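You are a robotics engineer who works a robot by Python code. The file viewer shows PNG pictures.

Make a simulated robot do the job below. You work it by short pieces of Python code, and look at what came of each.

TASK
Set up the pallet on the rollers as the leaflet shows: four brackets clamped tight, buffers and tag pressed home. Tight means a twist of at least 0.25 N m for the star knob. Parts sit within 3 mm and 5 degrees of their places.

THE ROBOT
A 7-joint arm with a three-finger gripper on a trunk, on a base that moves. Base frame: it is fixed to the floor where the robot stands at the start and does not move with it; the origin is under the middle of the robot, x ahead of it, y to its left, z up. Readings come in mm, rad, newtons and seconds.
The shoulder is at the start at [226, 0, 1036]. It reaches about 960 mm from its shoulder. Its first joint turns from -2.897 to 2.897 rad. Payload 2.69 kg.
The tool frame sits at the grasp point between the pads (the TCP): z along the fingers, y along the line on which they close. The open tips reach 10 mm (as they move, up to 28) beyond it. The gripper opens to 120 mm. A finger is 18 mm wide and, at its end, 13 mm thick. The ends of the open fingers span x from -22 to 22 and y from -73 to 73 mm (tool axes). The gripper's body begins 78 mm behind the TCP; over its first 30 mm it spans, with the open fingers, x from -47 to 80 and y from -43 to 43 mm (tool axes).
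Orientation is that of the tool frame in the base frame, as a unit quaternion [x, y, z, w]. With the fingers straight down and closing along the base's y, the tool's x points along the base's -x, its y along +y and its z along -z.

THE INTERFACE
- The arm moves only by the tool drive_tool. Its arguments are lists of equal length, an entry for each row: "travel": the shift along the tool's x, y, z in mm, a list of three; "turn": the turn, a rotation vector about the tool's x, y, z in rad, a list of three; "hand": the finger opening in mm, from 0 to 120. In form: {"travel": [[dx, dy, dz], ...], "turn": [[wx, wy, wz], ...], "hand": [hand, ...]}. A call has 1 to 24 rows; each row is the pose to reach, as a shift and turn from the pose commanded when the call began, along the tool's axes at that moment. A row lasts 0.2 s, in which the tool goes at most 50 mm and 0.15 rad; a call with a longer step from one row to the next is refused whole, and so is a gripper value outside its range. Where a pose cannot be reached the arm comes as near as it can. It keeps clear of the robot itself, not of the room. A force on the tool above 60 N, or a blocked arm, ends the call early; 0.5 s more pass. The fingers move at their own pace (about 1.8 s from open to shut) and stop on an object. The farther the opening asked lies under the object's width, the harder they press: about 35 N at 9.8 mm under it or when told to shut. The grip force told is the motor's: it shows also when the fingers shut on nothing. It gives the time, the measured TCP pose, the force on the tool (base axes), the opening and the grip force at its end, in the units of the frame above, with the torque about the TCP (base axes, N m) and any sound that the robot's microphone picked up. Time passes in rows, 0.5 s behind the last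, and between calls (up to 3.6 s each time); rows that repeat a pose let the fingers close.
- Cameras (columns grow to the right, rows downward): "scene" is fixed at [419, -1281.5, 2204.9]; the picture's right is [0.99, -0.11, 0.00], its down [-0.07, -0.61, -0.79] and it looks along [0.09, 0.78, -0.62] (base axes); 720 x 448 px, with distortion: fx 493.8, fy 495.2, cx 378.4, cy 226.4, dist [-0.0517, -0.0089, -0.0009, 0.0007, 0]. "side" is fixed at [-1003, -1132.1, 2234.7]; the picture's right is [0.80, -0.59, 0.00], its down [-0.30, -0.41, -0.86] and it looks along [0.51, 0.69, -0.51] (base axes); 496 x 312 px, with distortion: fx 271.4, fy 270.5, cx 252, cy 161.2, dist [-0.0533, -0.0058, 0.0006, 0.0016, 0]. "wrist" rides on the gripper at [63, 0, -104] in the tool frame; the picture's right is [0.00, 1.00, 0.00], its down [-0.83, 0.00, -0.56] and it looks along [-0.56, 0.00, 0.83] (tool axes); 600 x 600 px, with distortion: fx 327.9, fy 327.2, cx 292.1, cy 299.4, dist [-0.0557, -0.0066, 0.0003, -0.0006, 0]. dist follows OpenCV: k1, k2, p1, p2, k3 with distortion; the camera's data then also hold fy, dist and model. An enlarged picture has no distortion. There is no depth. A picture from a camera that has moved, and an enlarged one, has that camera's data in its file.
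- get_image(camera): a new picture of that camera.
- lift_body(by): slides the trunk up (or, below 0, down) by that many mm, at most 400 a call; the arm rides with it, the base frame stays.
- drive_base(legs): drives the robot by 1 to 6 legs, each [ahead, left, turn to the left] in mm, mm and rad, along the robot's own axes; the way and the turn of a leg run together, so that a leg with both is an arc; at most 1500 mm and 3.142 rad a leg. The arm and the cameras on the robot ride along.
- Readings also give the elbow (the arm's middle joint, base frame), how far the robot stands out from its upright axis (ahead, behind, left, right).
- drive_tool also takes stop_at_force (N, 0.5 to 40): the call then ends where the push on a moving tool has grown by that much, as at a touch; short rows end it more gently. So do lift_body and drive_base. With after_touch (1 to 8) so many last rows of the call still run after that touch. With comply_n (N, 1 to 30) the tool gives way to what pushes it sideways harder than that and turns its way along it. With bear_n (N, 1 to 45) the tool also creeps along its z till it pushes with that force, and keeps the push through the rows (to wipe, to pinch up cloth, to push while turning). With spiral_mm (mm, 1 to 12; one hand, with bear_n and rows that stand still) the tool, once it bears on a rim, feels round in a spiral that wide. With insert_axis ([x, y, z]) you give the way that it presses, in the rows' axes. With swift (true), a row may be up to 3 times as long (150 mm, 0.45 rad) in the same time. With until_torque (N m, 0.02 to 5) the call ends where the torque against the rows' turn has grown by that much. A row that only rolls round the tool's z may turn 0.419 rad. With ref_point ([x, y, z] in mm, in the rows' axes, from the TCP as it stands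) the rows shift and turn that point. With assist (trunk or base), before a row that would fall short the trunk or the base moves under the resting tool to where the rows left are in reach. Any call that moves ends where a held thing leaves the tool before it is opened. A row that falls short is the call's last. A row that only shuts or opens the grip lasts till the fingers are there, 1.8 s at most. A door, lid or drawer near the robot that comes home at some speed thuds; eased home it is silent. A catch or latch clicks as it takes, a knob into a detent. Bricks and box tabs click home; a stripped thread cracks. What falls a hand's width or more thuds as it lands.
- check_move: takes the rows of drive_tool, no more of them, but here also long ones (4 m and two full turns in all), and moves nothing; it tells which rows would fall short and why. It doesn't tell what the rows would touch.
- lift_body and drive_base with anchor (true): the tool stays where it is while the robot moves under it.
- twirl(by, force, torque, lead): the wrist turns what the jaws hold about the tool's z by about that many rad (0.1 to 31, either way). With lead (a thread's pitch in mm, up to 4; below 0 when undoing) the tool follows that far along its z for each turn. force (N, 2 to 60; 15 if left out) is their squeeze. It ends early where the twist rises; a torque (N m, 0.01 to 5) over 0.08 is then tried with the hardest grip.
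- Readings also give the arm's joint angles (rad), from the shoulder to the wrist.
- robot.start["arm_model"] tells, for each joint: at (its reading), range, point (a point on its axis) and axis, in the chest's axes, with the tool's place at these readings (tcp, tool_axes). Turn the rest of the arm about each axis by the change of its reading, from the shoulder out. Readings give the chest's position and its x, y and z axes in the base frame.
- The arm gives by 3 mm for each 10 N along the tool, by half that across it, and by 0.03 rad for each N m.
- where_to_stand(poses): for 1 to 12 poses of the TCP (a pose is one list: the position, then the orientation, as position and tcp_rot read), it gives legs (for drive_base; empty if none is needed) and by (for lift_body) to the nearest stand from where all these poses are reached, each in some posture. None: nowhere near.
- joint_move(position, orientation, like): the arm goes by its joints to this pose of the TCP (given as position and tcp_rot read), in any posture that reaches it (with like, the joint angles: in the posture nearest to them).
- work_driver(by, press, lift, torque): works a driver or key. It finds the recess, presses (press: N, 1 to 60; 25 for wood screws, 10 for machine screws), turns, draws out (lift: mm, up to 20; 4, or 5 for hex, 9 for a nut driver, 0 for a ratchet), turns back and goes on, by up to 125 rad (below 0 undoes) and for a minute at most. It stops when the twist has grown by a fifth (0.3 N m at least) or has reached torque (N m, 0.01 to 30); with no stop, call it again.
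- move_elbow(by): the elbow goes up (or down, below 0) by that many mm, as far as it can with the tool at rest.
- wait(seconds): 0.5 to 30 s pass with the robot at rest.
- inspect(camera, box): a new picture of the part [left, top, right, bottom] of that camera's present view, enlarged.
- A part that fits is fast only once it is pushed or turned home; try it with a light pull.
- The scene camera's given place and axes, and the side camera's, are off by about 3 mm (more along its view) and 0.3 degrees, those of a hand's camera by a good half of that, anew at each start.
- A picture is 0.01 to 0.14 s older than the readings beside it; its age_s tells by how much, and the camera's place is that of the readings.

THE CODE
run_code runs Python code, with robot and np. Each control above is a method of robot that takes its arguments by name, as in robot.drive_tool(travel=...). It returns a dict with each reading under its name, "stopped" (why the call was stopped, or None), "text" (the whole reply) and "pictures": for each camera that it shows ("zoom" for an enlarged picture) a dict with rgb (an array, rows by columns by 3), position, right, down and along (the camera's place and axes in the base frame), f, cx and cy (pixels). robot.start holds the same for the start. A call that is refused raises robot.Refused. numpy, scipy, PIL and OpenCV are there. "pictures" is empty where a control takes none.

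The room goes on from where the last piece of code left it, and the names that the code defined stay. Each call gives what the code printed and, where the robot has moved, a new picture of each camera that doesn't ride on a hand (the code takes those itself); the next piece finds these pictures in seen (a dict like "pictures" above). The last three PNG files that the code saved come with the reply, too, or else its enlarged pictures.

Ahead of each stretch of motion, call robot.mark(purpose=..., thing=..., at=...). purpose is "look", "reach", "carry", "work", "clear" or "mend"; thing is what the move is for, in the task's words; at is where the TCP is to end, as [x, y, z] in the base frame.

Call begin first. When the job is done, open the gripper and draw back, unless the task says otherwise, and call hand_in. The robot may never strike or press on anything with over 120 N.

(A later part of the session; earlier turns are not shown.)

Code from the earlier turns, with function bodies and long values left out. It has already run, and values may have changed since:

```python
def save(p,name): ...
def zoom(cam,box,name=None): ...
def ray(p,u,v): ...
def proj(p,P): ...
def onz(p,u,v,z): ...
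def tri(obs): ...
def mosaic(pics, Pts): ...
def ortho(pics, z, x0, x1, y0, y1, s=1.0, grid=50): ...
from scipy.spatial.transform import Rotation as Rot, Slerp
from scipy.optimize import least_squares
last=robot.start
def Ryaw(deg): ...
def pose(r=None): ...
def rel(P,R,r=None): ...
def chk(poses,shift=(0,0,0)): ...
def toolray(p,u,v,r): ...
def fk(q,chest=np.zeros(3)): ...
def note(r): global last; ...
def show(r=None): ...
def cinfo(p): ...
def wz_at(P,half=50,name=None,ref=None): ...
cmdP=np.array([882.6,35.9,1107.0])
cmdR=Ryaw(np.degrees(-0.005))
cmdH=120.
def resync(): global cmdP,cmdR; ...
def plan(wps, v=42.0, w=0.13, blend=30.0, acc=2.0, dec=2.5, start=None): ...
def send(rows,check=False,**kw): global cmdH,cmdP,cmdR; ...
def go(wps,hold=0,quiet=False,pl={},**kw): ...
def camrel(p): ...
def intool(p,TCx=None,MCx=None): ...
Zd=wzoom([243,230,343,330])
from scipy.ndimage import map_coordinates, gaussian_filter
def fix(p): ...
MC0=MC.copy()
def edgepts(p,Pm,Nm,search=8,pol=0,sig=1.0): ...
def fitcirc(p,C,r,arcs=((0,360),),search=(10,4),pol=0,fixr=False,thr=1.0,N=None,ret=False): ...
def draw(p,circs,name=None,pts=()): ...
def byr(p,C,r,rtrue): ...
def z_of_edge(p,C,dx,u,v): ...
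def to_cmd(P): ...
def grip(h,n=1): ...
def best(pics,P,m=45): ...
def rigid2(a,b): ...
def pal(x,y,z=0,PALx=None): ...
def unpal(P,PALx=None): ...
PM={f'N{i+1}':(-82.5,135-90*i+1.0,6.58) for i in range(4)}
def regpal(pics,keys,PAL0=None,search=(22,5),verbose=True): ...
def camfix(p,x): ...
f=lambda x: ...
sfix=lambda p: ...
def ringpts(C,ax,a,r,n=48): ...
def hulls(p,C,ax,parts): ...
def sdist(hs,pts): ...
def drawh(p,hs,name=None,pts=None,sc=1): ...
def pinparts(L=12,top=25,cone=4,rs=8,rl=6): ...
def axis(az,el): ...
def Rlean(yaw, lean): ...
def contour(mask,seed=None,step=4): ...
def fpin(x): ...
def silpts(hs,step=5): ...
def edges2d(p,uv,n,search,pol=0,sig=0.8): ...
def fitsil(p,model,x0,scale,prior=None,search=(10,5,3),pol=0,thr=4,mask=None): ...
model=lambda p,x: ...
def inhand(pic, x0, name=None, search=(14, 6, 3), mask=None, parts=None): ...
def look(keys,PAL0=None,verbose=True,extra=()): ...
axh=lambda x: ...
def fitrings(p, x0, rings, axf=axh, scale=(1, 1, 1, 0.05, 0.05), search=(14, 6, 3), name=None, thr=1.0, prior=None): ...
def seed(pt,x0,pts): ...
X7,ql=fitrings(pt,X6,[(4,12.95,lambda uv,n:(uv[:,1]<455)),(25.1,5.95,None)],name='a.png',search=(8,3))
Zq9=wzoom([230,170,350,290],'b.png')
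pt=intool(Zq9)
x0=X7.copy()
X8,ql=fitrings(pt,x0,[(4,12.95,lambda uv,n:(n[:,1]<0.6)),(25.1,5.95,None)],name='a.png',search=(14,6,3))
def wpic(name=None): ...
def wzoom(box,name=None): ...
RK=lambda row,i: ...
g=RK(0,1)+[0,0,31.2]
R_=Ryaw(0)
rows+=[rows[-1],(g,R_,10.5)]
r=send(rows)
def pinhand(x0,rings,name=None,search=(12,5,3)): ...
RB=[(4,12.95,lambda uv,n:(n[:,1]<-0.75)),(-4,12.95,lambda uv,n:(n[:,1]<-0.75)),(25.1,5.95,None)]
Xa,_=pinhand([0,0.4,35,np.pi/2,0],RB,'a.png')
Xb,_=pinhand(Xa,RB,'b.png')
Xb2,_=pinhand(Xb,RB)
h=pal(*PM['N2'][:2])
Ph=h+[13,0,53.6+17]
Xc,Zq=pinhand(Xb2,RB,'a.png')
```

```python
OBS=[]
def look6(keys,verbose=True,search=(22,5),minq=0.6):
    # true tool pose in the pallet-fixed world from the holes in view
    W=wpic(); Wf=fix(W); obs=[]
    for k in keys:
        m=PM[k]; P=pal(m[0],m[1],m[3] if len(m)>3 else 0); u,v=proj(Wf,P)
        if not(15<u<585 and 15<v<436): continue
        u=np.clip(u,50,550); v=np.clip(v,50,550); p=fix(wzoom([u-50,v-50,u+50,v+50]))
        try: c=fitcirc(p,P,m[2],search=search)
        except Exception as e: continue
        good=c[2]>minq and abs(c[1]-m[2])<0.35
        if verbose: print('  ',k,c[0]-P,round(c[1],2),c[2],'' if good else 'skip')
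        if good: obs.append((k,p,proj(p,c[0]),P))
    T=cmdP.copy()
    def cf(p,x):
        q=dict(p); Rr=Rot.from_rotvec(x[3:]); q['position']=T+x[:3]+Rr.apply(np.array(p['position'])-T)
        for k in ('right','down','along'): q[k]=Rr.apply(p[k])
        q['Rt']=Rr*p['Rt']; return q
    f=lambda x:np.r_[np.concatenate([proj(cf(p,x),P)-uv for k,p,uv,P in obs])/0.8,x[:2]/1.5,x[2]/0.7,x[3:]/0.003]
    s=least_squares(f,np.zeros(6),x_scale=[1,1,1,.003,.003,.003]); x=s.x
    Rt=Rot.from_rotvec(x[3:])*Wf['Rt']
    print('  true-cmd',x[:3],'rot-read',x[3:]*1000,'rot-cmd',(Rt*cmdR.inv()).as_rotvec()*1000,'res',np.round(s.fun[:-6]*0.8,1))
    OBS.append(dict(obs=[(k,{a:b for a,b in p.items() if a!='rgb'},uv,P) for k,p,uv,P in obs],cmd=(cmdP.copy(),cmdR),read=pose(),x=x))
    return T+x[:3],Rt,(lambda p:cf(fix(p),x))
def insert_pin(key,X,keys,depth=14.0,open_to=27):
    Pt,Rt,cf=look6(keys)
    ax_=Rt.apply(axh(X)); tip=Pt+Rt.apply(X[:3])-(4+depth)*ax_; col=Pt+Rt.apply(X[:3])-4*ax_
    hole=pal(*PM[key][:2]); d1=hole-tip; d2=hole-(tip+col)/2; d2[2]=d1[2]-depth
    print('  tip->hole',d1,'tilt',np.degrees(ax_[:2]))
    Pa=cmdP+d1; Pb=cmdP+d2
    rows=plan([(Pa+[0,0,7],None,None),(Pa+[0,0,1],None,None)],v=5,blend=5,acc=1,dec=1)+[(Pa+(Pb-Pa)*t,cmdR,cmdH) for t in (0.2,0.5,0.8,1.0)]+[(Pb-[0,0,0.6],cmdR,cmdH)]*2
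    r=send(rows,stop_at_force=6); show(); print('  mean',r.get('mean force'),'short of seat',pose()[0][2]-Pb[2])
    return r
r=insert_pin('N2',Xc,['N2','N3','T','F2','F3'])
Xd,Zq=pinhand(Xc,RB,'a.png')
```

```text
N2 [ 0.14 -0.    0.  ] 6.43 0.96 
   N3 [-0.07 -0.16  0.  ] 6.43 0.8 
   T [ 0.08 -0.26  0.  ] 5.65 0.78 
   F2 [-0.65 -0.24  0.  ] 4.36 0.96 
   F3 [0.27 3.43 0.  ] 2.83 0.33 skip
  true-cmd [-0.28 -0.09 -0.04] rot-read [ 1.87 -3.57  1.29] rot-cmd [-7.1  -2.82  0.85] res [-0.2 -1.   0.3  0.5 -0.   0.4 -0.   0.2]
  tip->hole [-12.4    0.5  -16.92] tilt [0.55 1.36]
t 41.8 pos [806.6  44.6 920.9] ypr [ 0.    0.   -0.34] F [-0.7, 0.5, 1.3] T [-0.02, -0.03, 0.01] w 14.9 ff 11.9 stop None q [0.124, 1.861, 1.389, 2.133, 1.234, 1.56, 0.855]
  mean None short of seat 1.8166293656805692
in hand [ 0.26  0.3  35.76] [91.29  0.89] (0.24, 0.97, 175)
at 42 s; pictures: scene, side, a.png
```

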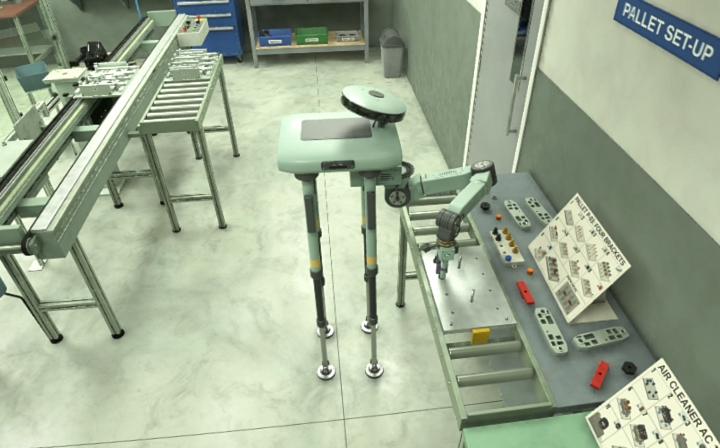

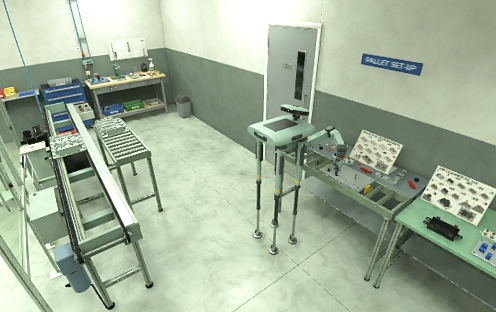

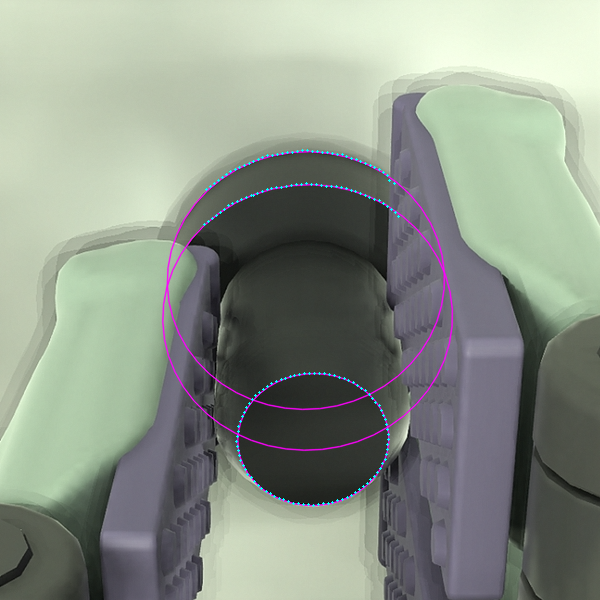

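```python
def release_check(key,X,open_to=27,rings=None,name='a.png'):
    grip(open_to)
    Xr,Zq=pinhand(X,rings or RB,name); C=cmdP+fix(Zq)['Rt'].apply(Xr[:3]); print('  collar bottom - hole',C-[0,0,4]-pal(*PM[key][:2]))
    return Xr
robot.mark(purpose='clear',thing='black pin',at=(cmdP+[0,0,35]).tolist())
release_check('N2',Xd)
R_=Rot.from_rotvec([0.005,0,0])*Ryaw(0)
g=RK(0,2)+[0,0,31.0]
robot.mark(purpose='reach',thing='black pin',at=g.tolist())
rows=plan([(np.r_[cmdP[:2],992],R_,27),(g+[0,0,72],R_,27),(g,R_,27)],blend=[40,42],dec=3.5); 
print(np.array([r_[0] for r_ in rows]))
```

```text
t 42.6 pos [806.9  44.7 918.3] ypr [ 0.    0.   -0.34] F [-1.0, -0.4, -0.3] T [0.0, 0.01, -0.01] w 27.2 ff 0.1 stop None q [0.124, 1.859, 1.391, 2.135, 1.236, 1.559, 0.853]
in hand [ 0.41  0.35 35.13] [89.85 -0.47] (0.24, 0.99, 177)
  collar bottom - hole [ 0.15  0.44 -0.05]
[[ 806.34   45.73  932.64]
 [ 807.75   46.73  966.88]
 [ 831.42   63.59  990.96]
 [ 864.36   87.07  990.98]
 [ 897.3   110.54  990.4 ]
 [ 930.23  134.01  989.83]
 [ 963.17  157.48  989.25]
 [ 996.1   180.95  988.67]
 [1029.04  204.42  988.09]
 [1061.99  227.9   987.28]
 [1088.22  246.59  966.52]
 [1091.32  248.8   938.11]
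 [1091.32  248.8   920.78]
 [1091.32  248.8   915.  ]]
at 43 s; pictures: scene, side, a.png
```

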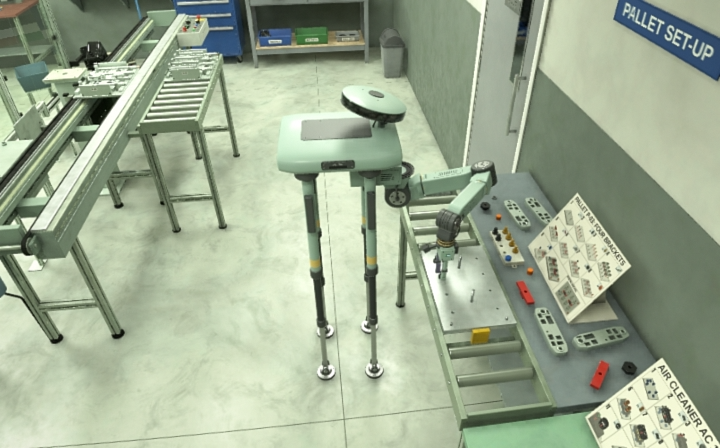

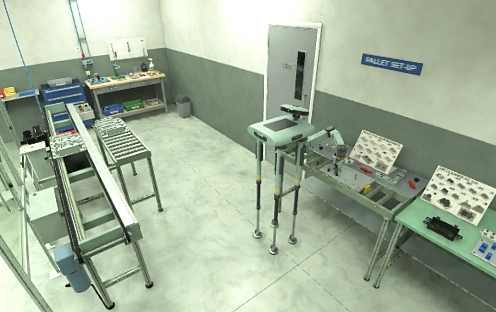

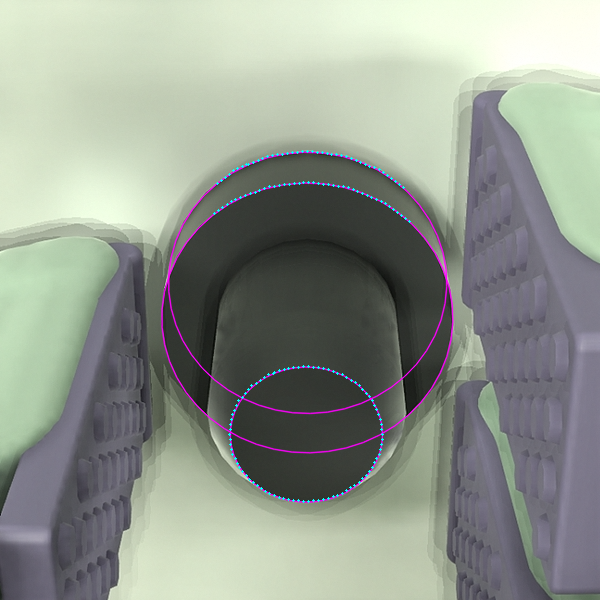

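```python
def pick_pin(g,opening,close,ztrav=992,thing='black pin'):
    robot.mark(purpose='reach',thing=thing,at=g.tolist())
    rows=plan([(np.r_[cmdP[:2],ztrav],R_,opening),(np.r_[g[:2],ztrav-5],R_,opening),(g,R_,opening)],blend=[40,42],dec=3.5); rows+=[rows[-1],(g,R_,close)]
    r=send(rows); show(); print(r.get('mean force'),len(rows)); return r
pick_pin(g,27,10.5)
Xa,_=pinhand([0.2,0.3,35.4,np.pi/2,0],RB,'b.png')
assert 14<last['width']<16 and abs(Xa[2]-35.4)<1.5 and not last['stopped']
h=pal(*PM['N3'][:2]); Ph=h+[13,0,53.6+17]
robot.mark(purpose='carry',thing='black pin',at=(h+[0,0,39.6]).tolist())
go([(np.r_[cmdP[:2],960],None,None),((940,18,958),None,None),(Ph,None,None)],pl=dict(v=34,blend=[16,70],acc=3,dec=3),hold=1)
Xc,Zq=pinhand(Xa,RB,'a.png'); Wq=wpic('c.png')
```

```text
t 46.4 pos [1090.2  246.8  912.9] ypr [-0.11  0.23  0.11] F [0.0, -2.2, -0.5] T [-0.09, -0.03, -0.02] w 15.0 ff 13.7 stop None q [-0.621, 1.77, 1.405, 1.967, 1.321, 1.646, 1.766]
[-0.23, -0.89, 0.25] 16
in hand [-0.09  0.27 34.16] [89.8   1.11] (0.23, 0.92, 179)
t 49.9 pos [823.  -45.  951.4] ypr [-0.11 -0.    0.34] F [-0.8, -0.9, 0.1] T [0.02, -0.05, 0.01] w 15.0 ff 13.2 stop None q [0.328, 1.92, 1.457, 1.782, 1.203, 1.607, 1.0]
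   meas-cmd [ 1.8  -0.43  1.4 ] [ 1.  0. -2.] rows 17
    ["joints allow a turn about the tool's z of: [2.094, -4.014]"]
in hand [-0.23  0.48 34.78] [89.93  0.41] (0.29, 0.91, 174)
at 50 s; pictures: scene, side, b.png, a.png, c.png
```

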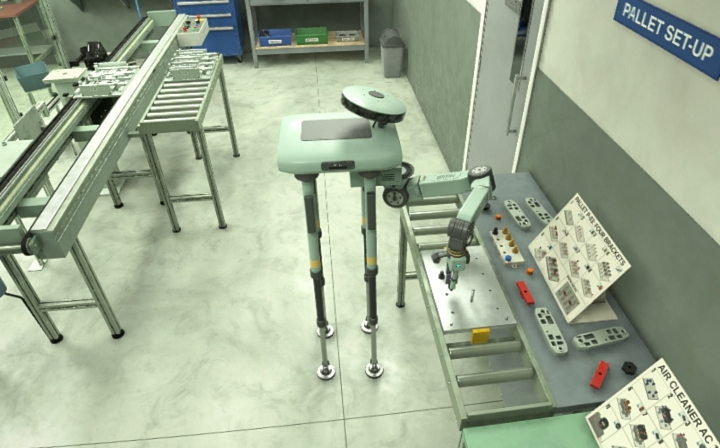

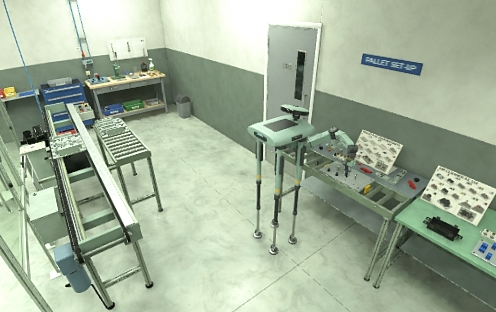

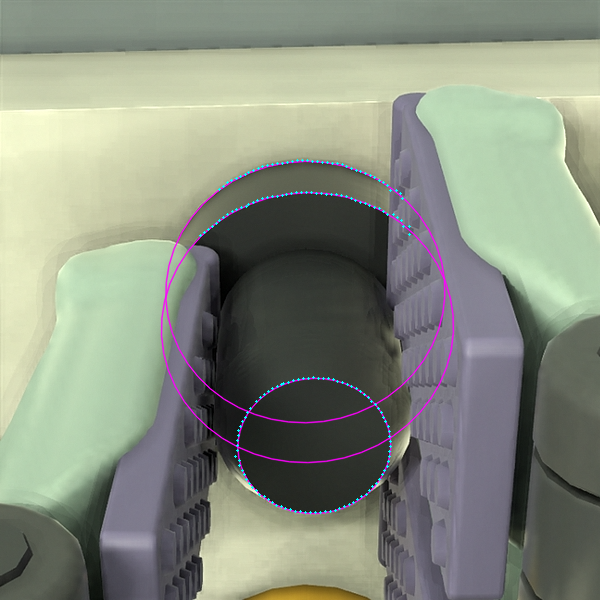

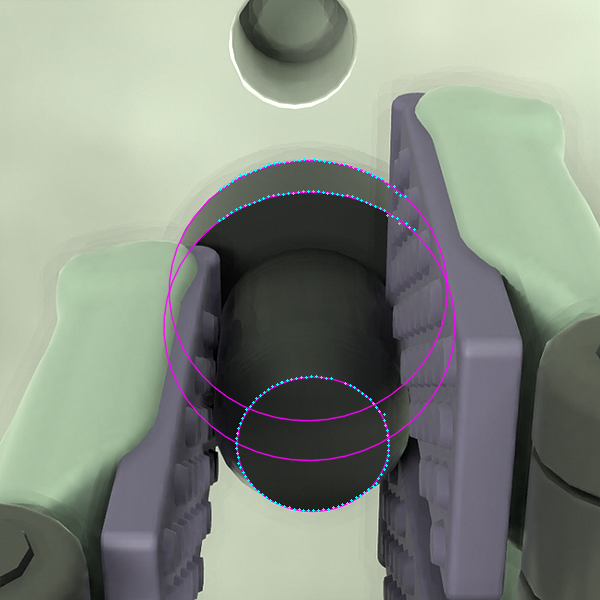

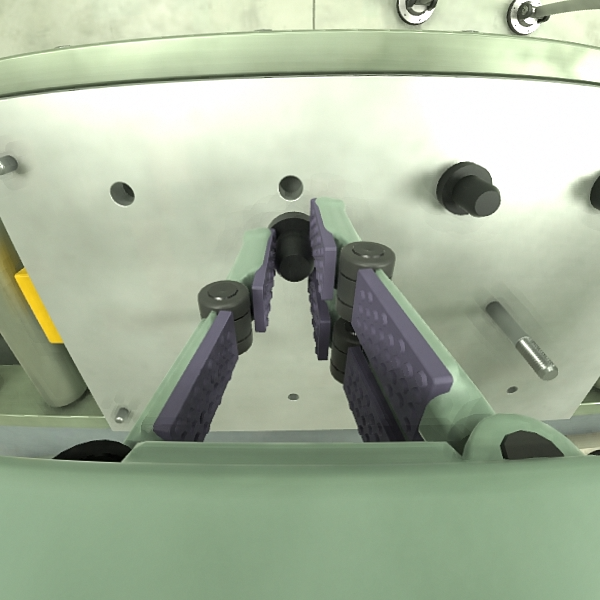

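```python
BP=[wzoom([0,115,100,215]),wzoom([70,365,170,465])]
r=insert_pin('N3',Xc,['N3','N4','F1','F3'])
print(r['stopped'])
assert abs(pose()[0][2]-918.5)<3.5
robot.mark(purpose='clear',thing='black pin',at=(cmdP+[0,0,35]).tolist())
release_check('N3',Xc)
```

```text
N3 [-1.45 -0.78  0.  ] 6.37 0.94 
   N4 [-1.46 -0.14  0.  ] 6.4 0.82 
   F1 [-3.22 -2.14  0.  ] 4.4 0.74 
   F3 [-3.14 -0.62  0.  ] 4.35 0.94 
  true-cmd [0.99 0.77 1.14] rot-read [-0.44 -2.94 -1.07] rot-cmd [-2.29 -1.29 -0.1 ] res [ 0.2 -0.5 -0.1  0.4 -0.2  0.3  0.1  0.1]
  tip->hole [-14.31  -1.27 -18.96] tilt [-0.14  0.25]
t 52.5 pos [807.6 -46.6 918.1] ypr [-0.11 -0.    0.34] F [0.2, 0.1, 3.7] T [0.03, 0.0, -0.03] w 15.0 ff 13.2 stop None q [0.353, 1.887, 1.506, 1.822, 1.246, 1.557, 0.955]
  mean None short of seat 1.0568480301949421
None
t 53.5 pos [807.7 -46.6 918. ] ypr [-0.11  0.11  0.34] F [0.4, 0.5, 0.2] T [0.0, 0.02, 0.02] w 27.1 ff 0.0 stop None q [0.353, 1.887, 1.506, 1.822, 1.246, 1.557, 0.955]
in hand [-0.2   0.49 34.82] [89.75  0.13] (0.24, 0.98, 175)
  collar bottom - hole [-1.17 -0.66 -1.78]
at 54 s; pictures: scene, side, a.png
```

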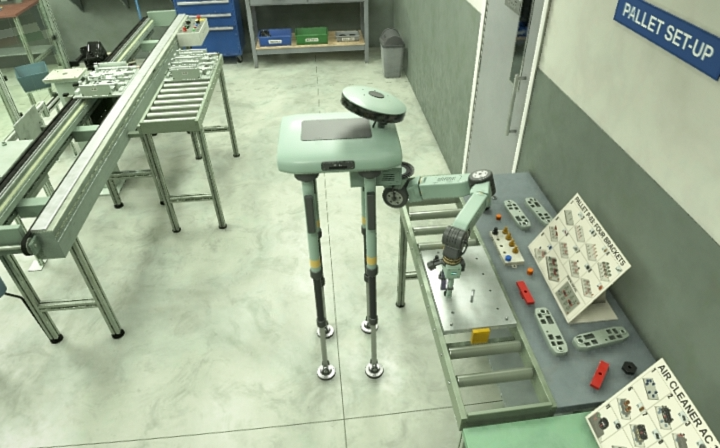

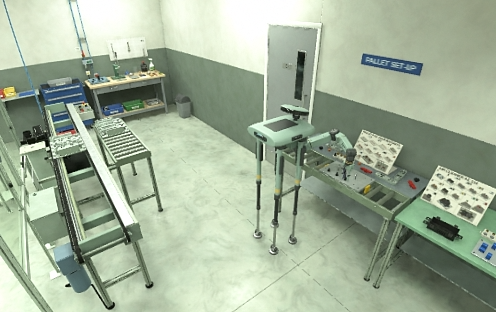

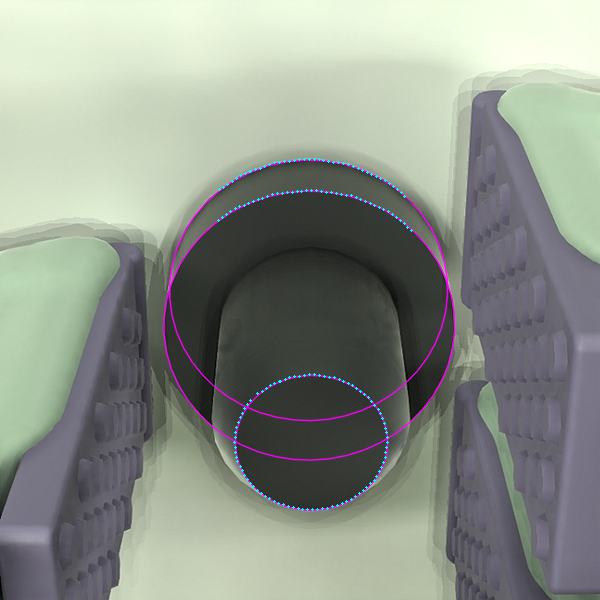

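```python
g=RK(0,3)+[0,0,31.6]
pick_pin(g,27,10.5)
Xa,_=pinhand([0.0,0.3,35.0,np.pi/2,0],RB,'b.png')
assert 14<last['width']<16 and abs(Xa[2]-35.2)<1.8 and not last['stopped']
Zbr=[wzoom([u-50,v-50,u+50,v+50]) for u,v in [(150,330),(60,325)]]
h=pal(*PM['N4'][:2]); Ph=h+[13,0,53.6+17]
robot.mark(purpose='carry',thing='black pin',at=(h+[0,0,39.6]).tolist())
go([(np.r_[cmdP[:2],962],None,None),((972,-148,958),None,None),(Ph,None,None)],pl=dict(v=38,blend=[16,70],acc=3.5,dec=3),hold=1)
Xc,Zq=pinhand(Xa,RB,'a.png'); Wq=wpic('c.png')
```

```text
t 57.8 pos [1090.1  288.3  913.2] ypr [-0.11  0.11  0.11] F [-1.0, -3.9, 0.8] T [-0.1, 0.03, -0.01] w 15.4 ff 14.7 stop None q [-0.733, 1.747, 1.37, 2.019, 1.323, 1.674, 1.822]
[-0.08, -1.06, 0.07] 18
in hand [-0.94  0.21 34.15] [89.67  1.07] (0.28, 0.91, 175)
t 62.2 pos [ 824.5 -135.3  951. ] ypr [-0.12  0.23  0.34] F [0.0, 0.8, -1.0] T [0.03, 0.02, -0.03] w 15.4 ff 14.4 stop None q [0.571, 1.892, 1.543, 1.424, 1.251, 1.646, 1.124]
   meas-cmd [ 0.92 -0.76  1.  ] [ 1.    4.   -1.99] rows 21
    ["joints allow a turn about the tool's z of: [1.92, -4.189]"]
in hand [-0.93  0.34 34.12] [89.42  0.78] (0.27, 0.88, 173)
at 62 s; pictures: scene, side, b.png, a.png, c.png
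```

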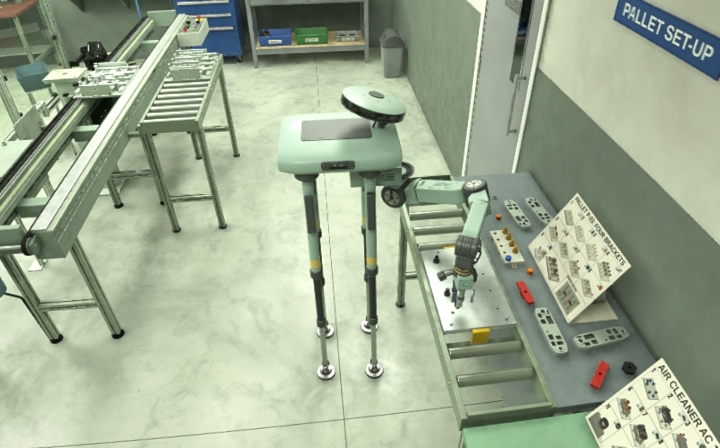

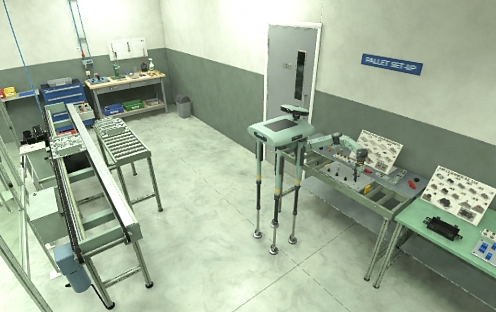

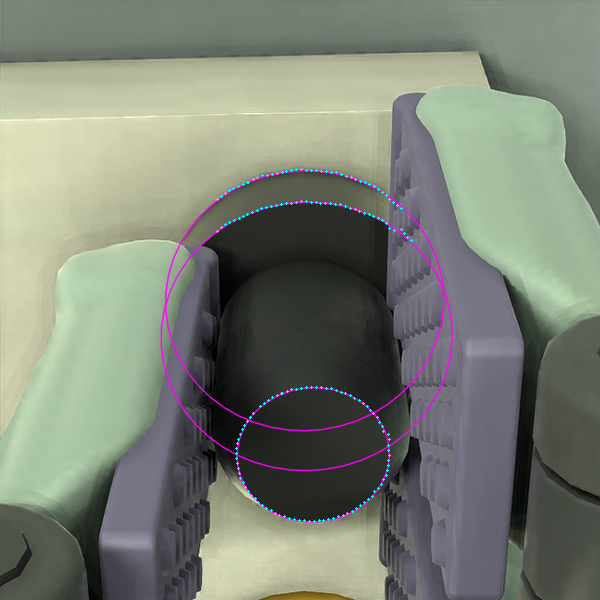

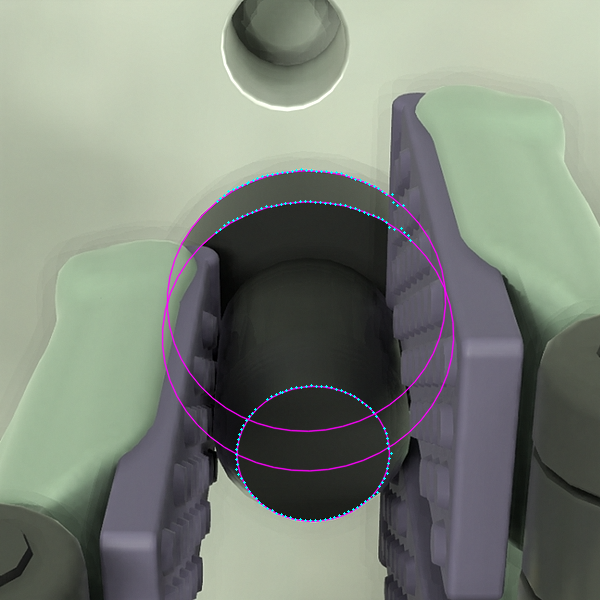

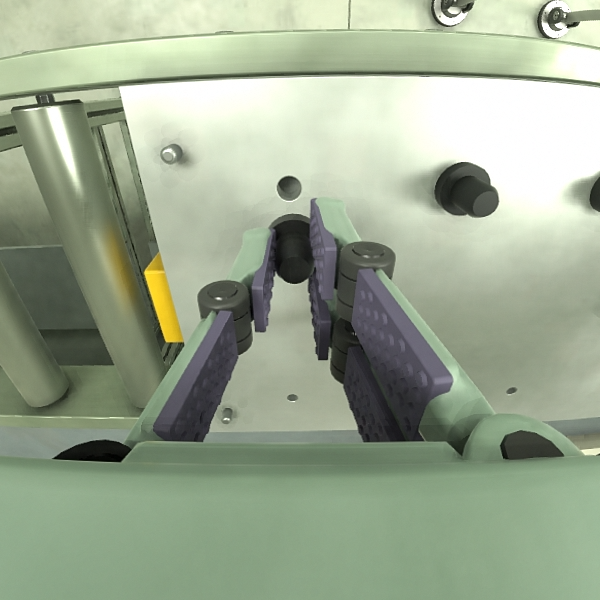

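```python
BP2=[wzoom([122,104,222,204]),wzoom([178,365,278,465]),wzoom([450,260,600,410])]
r=insert_pin('N4',Xc,['N4','F2','F4'])
print(r['stopped'])
assert abs(pose()[0][2]-918)<3.5
robot.mark(purpose='clear',thing='black pin',at=(cmdP+[0,0,35]).tolist())
release_check('N4',Xc,open_to=24)
# brass pin shape from the first hover over the rack
Bd=fix(Zd)
axz=lambda x:np.array([0,0,1.])
def ringpose(p,x0,rings,**k): return fitrings(p,x0,rings,axf=axz,scale=(1,1,1),**k)
c=fitcirc(Bd,onz(Bd,308,323,884.6),12.95,arcs=((40,320),),search=(6,3)); print(c)
ct_=fitcirc(Bd,onz(Bd,308,431,905.7),4,search=(6,3)); print(ct_)
print(onz(Bd,308,281,884.6)-c[0], onz(Bd,255,330,888)-onz(Bd,361,330,888))
draw(Bd,[c,ct_],'b.png');
```

```text
N4 [-1.33 -1.5   0.  ] 6.4 0.92 
   F2 [-2.18 -2.35  0.  ] 4.4 0.74 
   F4 [-2.55 -1.53  0.  ] 4.33 0.91 
  true-cmd [0.97 1.58 0.62] rot-read [-1.21 -3.   -0.03] rot-cmd [-2.13 -0.02 -0.01] res [ 0.  -0.1 -0.1 -0.   0.2  0.3]
  tip->hole [-15.09  -1.83 -19.1 ] tilt [-0.58  0.61]
t 64.8 pos [ 810.2 -138.5  918.6] ypr [-0.12  0.23  0.34] F [0.6, 0.0, 2.5] T [0.03, 0.01, -0.02] w 15.4 ff 14.5 stop None q [0.588, 1.854, 1.578, 1.463, 1.285, 1.597, 1.082]
  mean None short of seat 1.698047971189908
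None
t 65.4 pos [ 810.  -138.2  918.4] ypr [-0.12  0.23  0.34] F [-0.5, 0.7, 2.2] T [-0.06, -0.01, -0.01] w 23.8 ff 0.0 stop None q [0.588, 1.854, 1.578, 1.464, 1.285, 1.597, 1.082]
in hand [-1.03 -0.28 33.9 ] [89.76 -0.1 ] (0.23, 0.98, 173)
  collar bottom - hole [-1.04 -2.07 -1.  ]
(array([1138.83,  164.43,  884.6 ]), np.float64(12.918514630903585), np.float64(0.99))
(array([1138.78,  164.37,  905.7 ]), np.float64(3.9835867334570287), np.float64(0.94))
[-6.02 -0.    0.  ] [  0.08 -11.79   0.  ]
at 65 s; pictures: scene, side, a.png, b.png
```

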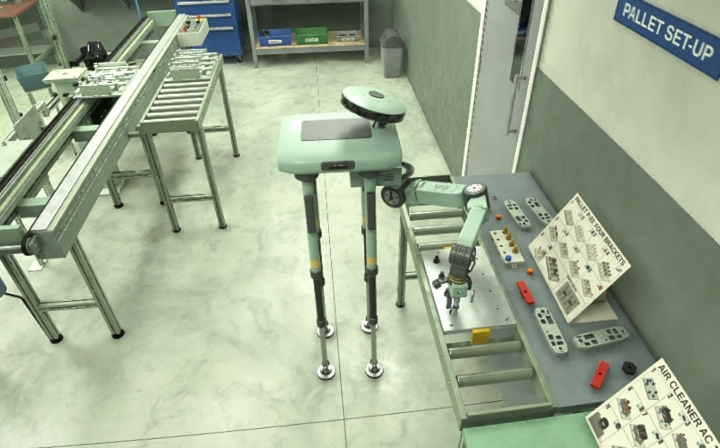

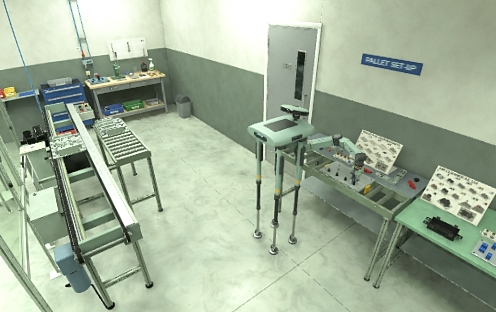

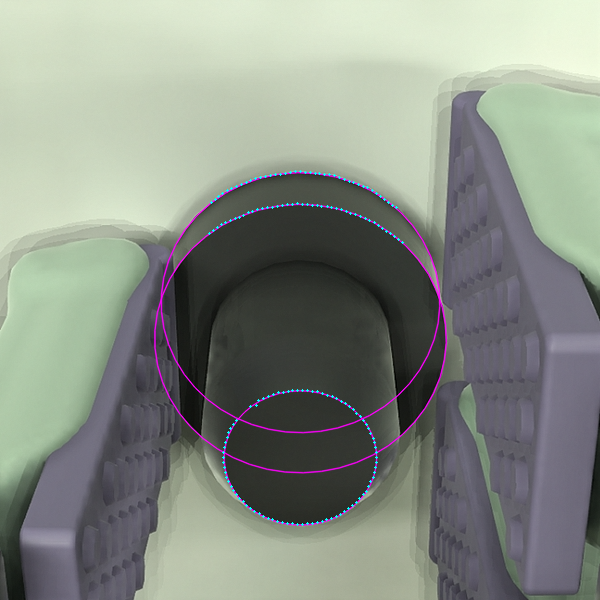

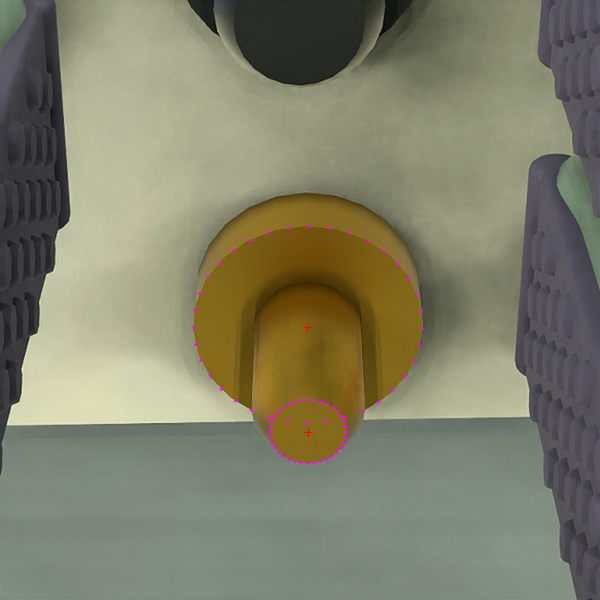

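```python
MC=Rot.from_rotvec([0,-0.003,0]).as_matrix()@MC0; TC=np.array([60.9,-0.7,-102.0])
RBr=[(4,12.95,lambda uv,n:(n[:,1]<-0.8)),(-4,12.95,lambda uv,n:(n[:,1]<-0.8)),(25.1,3.98,None)]
def brass_g(i): return RK(0,i)+45*np.array([1,0.0272,0])+[0.25*i,-1.0,31.4+0.5*i]
def brass_fetch(i,key,ztrav):
    g=brass_g(i)
    pick_pin(g,24,6.0,ztrav=ztrav,thing='brass pin')
    Xa,_=pinhand([0.0,0.6,35.2,np.pi/2,0],RBr,'b.png')
    assert 9.5<last['width']<12.5 and abs(Xa[2]-35.2)<2 and not last['stopped']
    h=pal(*PM[key][:2]); Ph=h+[13,0,53.4+17]
    robot.mark(purpose='carry',thing='brass pin',at=(h+[0,0,39.4]).tolist())
    go([(np.r_[cmdP[:2],962],None,None),(Ph,None,None)],pl=dict(v=36,blend=[16],acc=3.5,dec=3),hold=1)
    Xc,Zq=pinhand(Xa,RBr,'a.png'); Wq=wpic('c.png'); return Xc
Xc=brass_fetch(0,'F4',992)
```

```text
t 70.0 pos [1139.4  163.8  916.6] ypr [-0.    0.11  0.34] F [-0.3, -0.6, -0.4] T [-0.04, 0.02, -0.01] w 11.7 ff 17.0 stop None q [-0.347, 1.756, 1.443, 1.663, 1.374, 1.684, 1.799]
[0.19, -0.04, -0.22] 18
in hand [ 0.36  0.07 32.15] [85.72  1.44] (0.98, 0.51, 108)
Traceback (most recent call last):
  File "code49", line 13, in <module>
    Xc=brass_fetch(0,'F4',992)
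  File "code49", line 8, in brass_fetch
    assert 9.5<last['width']<12.5 and abs(Xa[2]-35.2)<2 and not last['stopped']
           ^^^^^^^^^^^^^^^^^^^^^^^^^^^^^^^^^^^^^^^^^^^^^^^^^^^^^^^^^^^^^^^^^^^^
AssertionError
at 70 s; pictures: scene, side, b.png
```

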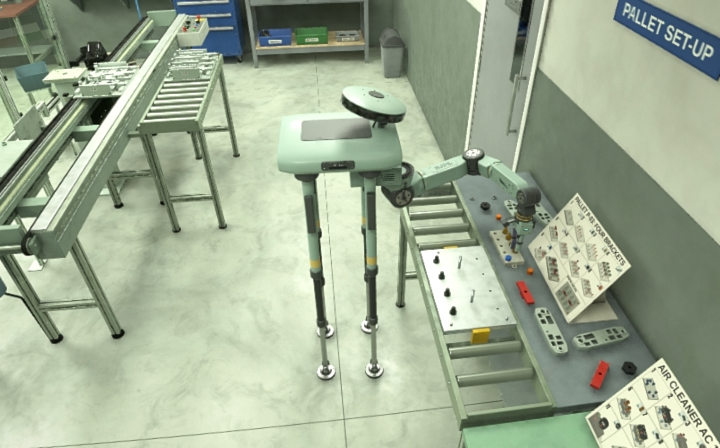

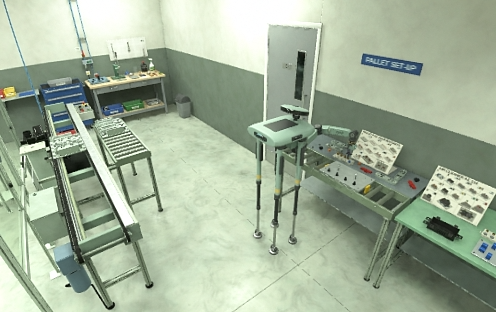

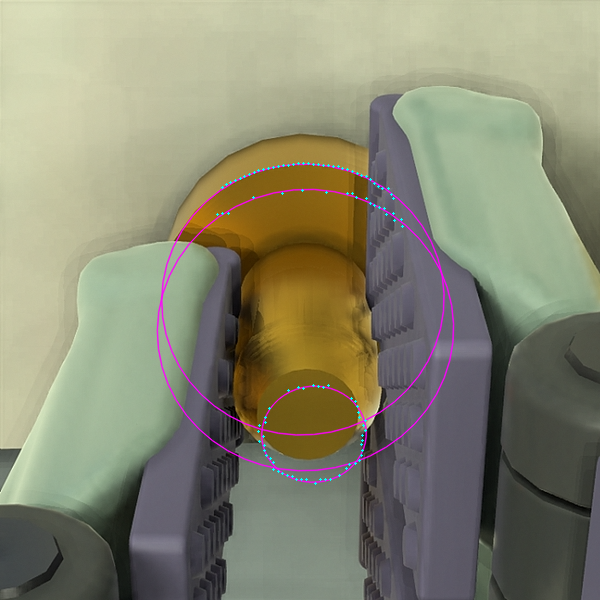

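```python
def pinhand(x0,rings,name=None,search=(5,3),Zq=None,rng=(2.4,1.2,2.4)):
    Zq=Zq or wzoom([232,176,352,296]); pt=intool(Zq); x0=np.array(x0,float)
    im=gaussian_filter(pt['rgb'].astype(float),(1.5,1.5,0)); gy,gx=np.gradient(im,axis=(0,1))
    base=[]
    for a,r_,mk in rings:
        P=ringpts(x0[:3],axh(x0),a,r_,72); uv=proj(pt,P); n=proj(pt,P+0.02*(P-P.mean(0)))-uv; n/=np.linalg.norm(n,axis=1)[:,None]
        ok=mk(uv,n) if mk else np.ones(len(P),bool); base.append((P[ok],n[ok]))
    bs=(-1,None)
    for dx in np.arange(-rng[0],rng[0]+.01,.2):
      for dy in np.arange(-rng[1],rng[1]+.01,.3):
        for dz in np.arange(-rng[2],rng[2]+.01,.6):
            sc=0
            for P,n in base:
                uv=np.clip(np.round(proj(pt,P+[dx,dy,dz])).astype(int),0,599)
                g=gx[uv[:,1],uv[:,0]]*n[:,:1]+gy[uv[:,1],uv[:,0]]*n[:,1:]
                sc+=np.sqrt(np.linalg.norm(g,axis=1)).mean()
            if sc>bs[0]: bs=(sc,[dx,dy,dz,0,0])
    x,ql=fitrings(pt,x0+bs[1],rings,name=name,search=search); print('in hand',x[:3],np.degrees(x[3:]),ql); return x,Zq
Xa,_=pinhand([0.0,0.3,35.2,np.pi/2,0],RBr,'b.png')
```

```text
in hand [ 1.55  0.07 36.51] [89.67  0.35] (0.23, 0.91, 140)
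at 70 s; pictures: b.png
```

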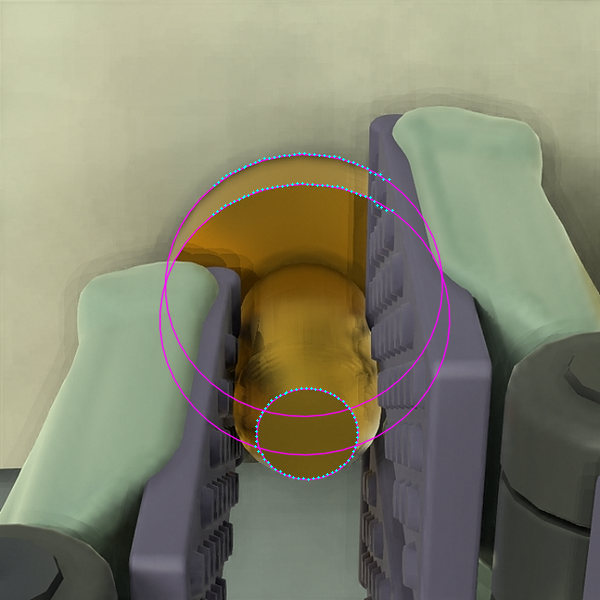

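```python
def brass_carry(Xa,key):
    h=pal(*PM[key][:2]); Ph=h+[13+Xa[0],0,Xa[2]+18+17]
    robot.mark(purpose='carry',thing='brass pin',at=(h+[0,0,Xa[2]+4]).tolist())
    go([(np.r_[cmdP[:2],963],None,None),(Ph,None,None)],pl=dict(v=36,blend=[16],acc=3.5,dec=3),hold=1)
    Xc,Zq=pinhand(Xa,RBr,'a.png'); Wq=wpic('c.png'); return Xc
Xc=brass_carry(Xa,'F4')
```

```text
t 73.2 pos [ 990.4 -131.6  952.4] ypr [-0.    0.11  0.34] F [-0.8, 0.6, -0.2] T [0.0, 0.02, 0.03] w 11.7 ff 17.4 stop None q [0.485, 1.829, 1.541, 1.101, 1.349, 1.719, 1.531]
   meas-cmd [0.27 0.56 1.49] [1. 2. 0.] rows 15
    ["joints allow a turn about the tool's z of: [1.396, -4.712]"]
in hand [ 1.54  0.11 36.53] [89.7   0.25] (0.22, 0.92, 140)
at 73 s; pictures: scene, side, a.png, c.png
```

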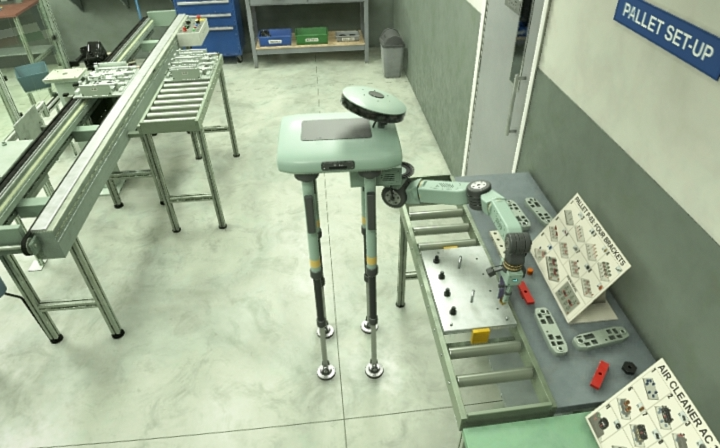

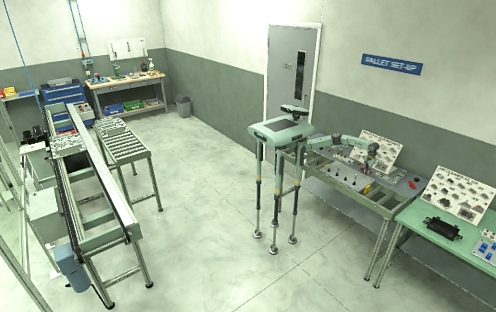

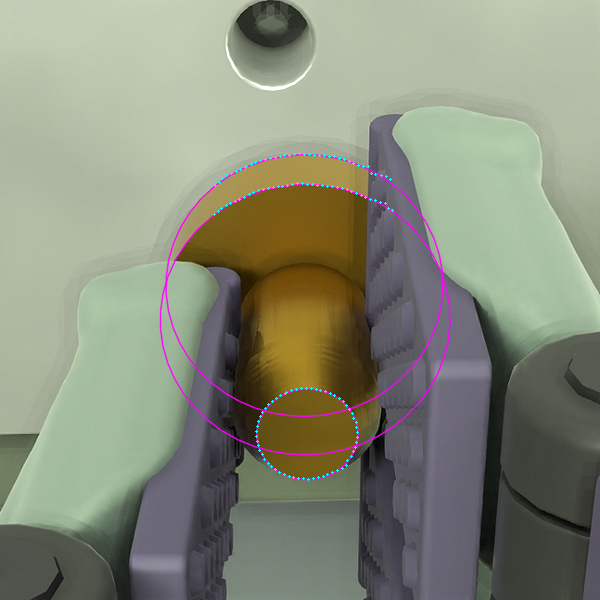

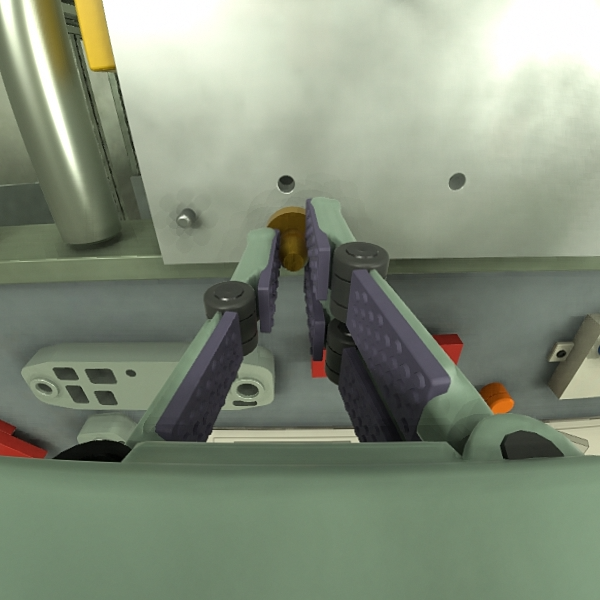

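```python
def coarse(p,C,r,rng=5,step=0.3,arcs=((0,360),)):
    im=gaussian_filter(p['rgb'].astype(float),(2,2,0)); gy,gx=np.gradient(im,axis=(0,1)); h,w=im.shape[:2]
    a=np.radians(np.concatenate([np.arange(a0,a1,8.) for a0,a1 in arcs])); U=np.stack([np.cos(a),np.sin(a),0*a],1); P=np.array(C)+r*U
    n=proj(p,P+0.1*U)-proj(p,P); n/=np.linalg.norm(n,axis=1)[:,None]
    d=np.arange(-rng,rng+.01,step); D=np.stack(np.meshgrid(d,d,[0.]),-1).reshape(-1,3)
    uv=np.round(proj(p,P[None]+D[:,None])).astype(int); u=np.clip(uv[...,0],0,w-1); v=np.clip(uv[...,1],0,h-1)
    g=gx[v,u]*n[None,:,:1]+gy[v,u]*n[None,:,1:]
    return np.array(C)+D[np.argmax(np.sqrt(np.linalg.norm(g,axis=2)).mean(1))]
def look6(keys,verbose=True,minq=0.6,rng=5,zsig=1.5):
    W=wpic(); Wf=fix(W); obs=[]
    for k in keys:
        m=PM[k]; P=pal(m[0],m[1],m[3] if len(m)>3 else 0); u,v=proj(Wf,P)
        if not(15<u<585 and 15<v<436): continue
        u=np.clip(u,50,550); v=np.clip(v,50,550); p=fix(wzoom([u-50,v-50,u+50,v+50]))
        try: c=fitcirc(p,coarse(p,P,m[2]-0.1,rng),m[2]-0.1,search=(5,3))
        except Exception as e: continue
        good=c[2]>minq and abs(c[1]-m[2])<0.35
        if verbose: print('  ',k,c[0]-P,round(c[1],2),c[2],'' if good else 'skip')
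        if good: obs.append((k,p,proj(p,c[0]),P))
    T=cmdP.copy()
    def cf(p,x):
        q=dict(p); Rr=Rot.from_rotvec(x[3:]); q['position']=T+x[:3]+Rr.apply(np.array(p['position'])-T)
        for k in ('right','down','along'): q[k]=Rr.apply(p[k])
        q['Rt']=Rr*p['Rt']; return q
    f=lambda x:np.r_[np.concatenate([proj(cf(p,x),P)-uv for k,p,uv,P in obs])/0.6,x[:2]/2.5,x[2]/zsig,x[3:]/0.0015]
    s=least_squares(f,np.zeros(6),x_scale=[1,1,1,.003,.003,.003]); x=s.x
    Rt=Rot.from_rotvec(x[3:])*Wf['Rt']
    print('  true-cmd',x[:3],'read-cmd',pose()[0]-cmdP,'rot-read',x[3:]*1000,'rot-cmd',(Rt*cmdR.inv()).as_rotvec()*1000,'res',np.round(s.fun[:-6]*0.6,1))
    OBS.append(dict(obs=[(k,{a:b for a,b in p.items() if a!='rgb'},uv,P) for k,p,uv,P in obs],cmd=(cmdP.copy(),cmdR),read=pose(),x=x))
    return T+x[:3],Rt,(lambda p:cf(fix(p),x))
Pt,Rt,cf=look6(['F4','F3','F2'])
BP3=cf(wzoom([136,168,236,268],'a.png'))
VR=[cf(wzoom(b)) for b in ([10,320,160,440],[190,330,310,440],[440,350,540,440])]
```

```text
F4 [-1.7  -2.92  0.  ] 4.44 0.96 
   F3 [-1.87 -3.1   0.  ] 4.56 0.94 
  true-cmd [1.65 2.87 0.3 ] read-cmd [0.27 0.56 1.49] rot-read [ 0.44 -0.03 -1.4 ] rot-cmd [ 0.54  3.24 -2.42] res [ 0.  -0.2  0.   0.2]
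at 73 s; pictures: a.png
```

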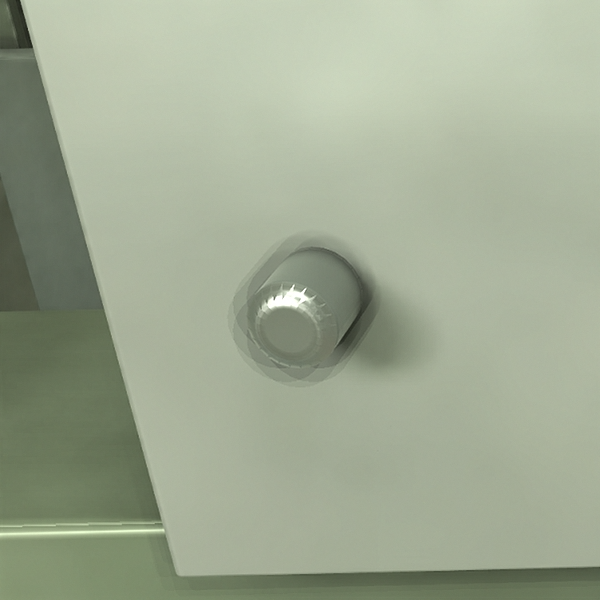

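```python
r=insert_pin('F4',Xc,['F4','F3'])
print(r['stopped'])
assert abs(pose()[0][2]-920)<3.5
robot.mark(purpose='clear',thing='brass pin',at=(cmdP+[0,0,35]).tolist())
release_check('F4',Xc,open_to=24,rings=RBr)
```

```text
F4 [-1.71 -2.92  0.  ] 4.43 0.97 
   F3 [-1.87 -3.12  0.  ] 4.56 0.97 
  true-cmd [1.64 2.87 0.32] read-cmd [0.27 0.56 1.49] rot-read [ 0.44 -0.03 -1.39] rot-cmd [ 0.54  3.24 -2.42] res [ 0.  -0.2  0.   0.2]
  tip->hole [-14.58  -3.21 -17.31] tilt [-0.12 -0.06]
t 75.8 pos [ 976.4 -137.2  920.4] ypr [0.   0.   0.57] F [-1.0, 3.0, 1.8] T [0.11, 0.01, -0.03] w 11.7 ff 16.8 stop None q [0.487, 1.791, 1.562, 1.159, 1.368, 1.676, 1.482]
  mean None short of seat 0.8011764796160605
None
t 76.6 pos [ 976.6 -136.6  919.5] ypr [-0.11  0.11  0.  ] F [0.3, 0.6, -0.8] T [-0.01, 0.01, 0.01] w 23.7 ff 0.1 stop None q [0.482, 1.789, 1.56, 1.166, 1.37, 1.667, 1.478]
in hand [ 1.32  1.75 35.66] [89.71 -0.08] (0.23, 0.99, 139)
  collar bottom - hole [-1.47 -1.51 -0.06]
at 77 s; pictures: scene, side, a.png
```

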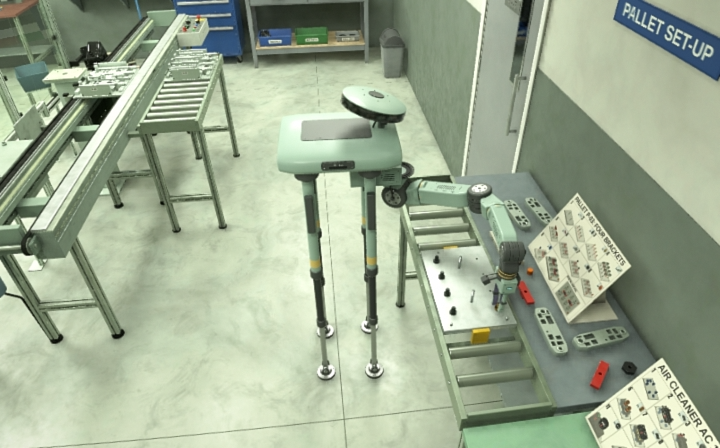

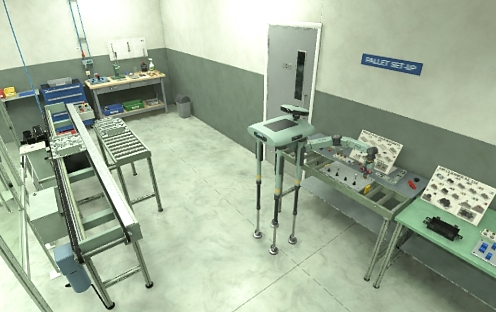

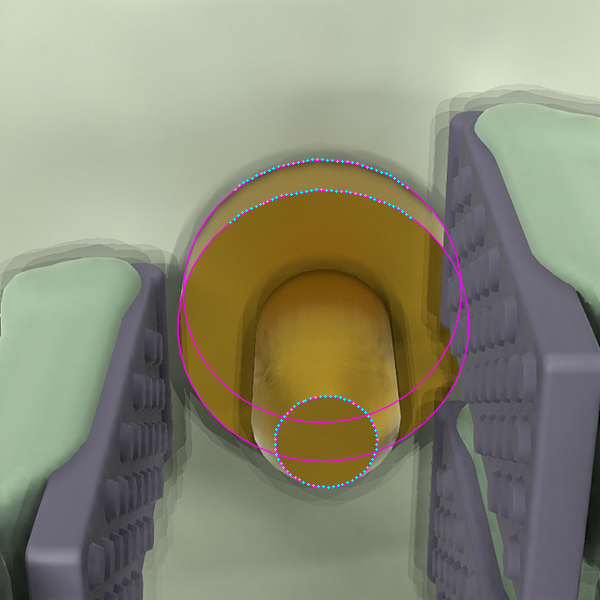

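```python
def brass_g(i): return RK(0,i)+44*np.array([1,0.0272,0])+[0.25*i-0.3,-1.0,30.7+0.5*i]
def brass_fetch(i,key,ztrav=975):
    g=brass_g(i)
    pick_pin(g,24,6.0,ztrav=ztrav,thing='brass pin')
    Xa,_=pinhand([0.0,0.4,35.2,np.pi/2,0],RBr,'b.png')
    assert 9.5<last['width']<12.5 and abs(Xa[2]-35.2)<2.5 and not last['stopped']
    return brass_carry(Xa,key)
Xc=brass_fetch(1,'F3',985)
Pt,Rt,cf=look6(['F3','F2'])
```

```text
t 80.5 pos [1135.6  205.8  915.6] ypr [-0.11  0.23  0.  ] F [0.4, -0.3, 0.8] T [-0.03, 0.0, -0.01] w 10.8 ff 17.0 stop None q [-0.463, 1.731, 1.41, 1.756, 1.379, 1.698, 1.82]
[-0.22, -0.27, 0.12] 16
in hand [-1.64  0.38 35.2 ] [89.72  0.16] (0.25, 0.93, 137)
t 83.8 pos [986.7 -42.3 951.6] ypr [-0.11  0.11  0.11] F [-0.1, -0.1, 0.1] T [-0.02, -0.01, -0.01] w 9.9 ff 14.2 stop None q [0.197, 1.843, 1.468, 1.51, 1.3, 1.688, 1.398]
   meas-cmd [ 2.15 -0.1   2.  ] [-3.    2.   -1.99] rows 14
    ["joints allow a turn about the tool's z of: [1.571, -4.538]"]
in hand [-0.66  0.9  35.22] [89.3  -0.67] (0.22, 0.9, 137)
   F3 [-1.06 -1.66  0.  ] 4.43 0.98 
   F2 [-1.26 -2.02  0.  ] 4.58 1.0 
  true-cmd [0.92 1.61 0.61] read-cmd [ 2.15 -0.1   2.  ] rot-read [ 0.54 -0.   -1.62] rot-cmd [-4.03  3.34 -2.06] res [-0.  -0.2  0.   0.3]
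at 84 s; pictures: scene, side, b.png, a.png, c.png
```

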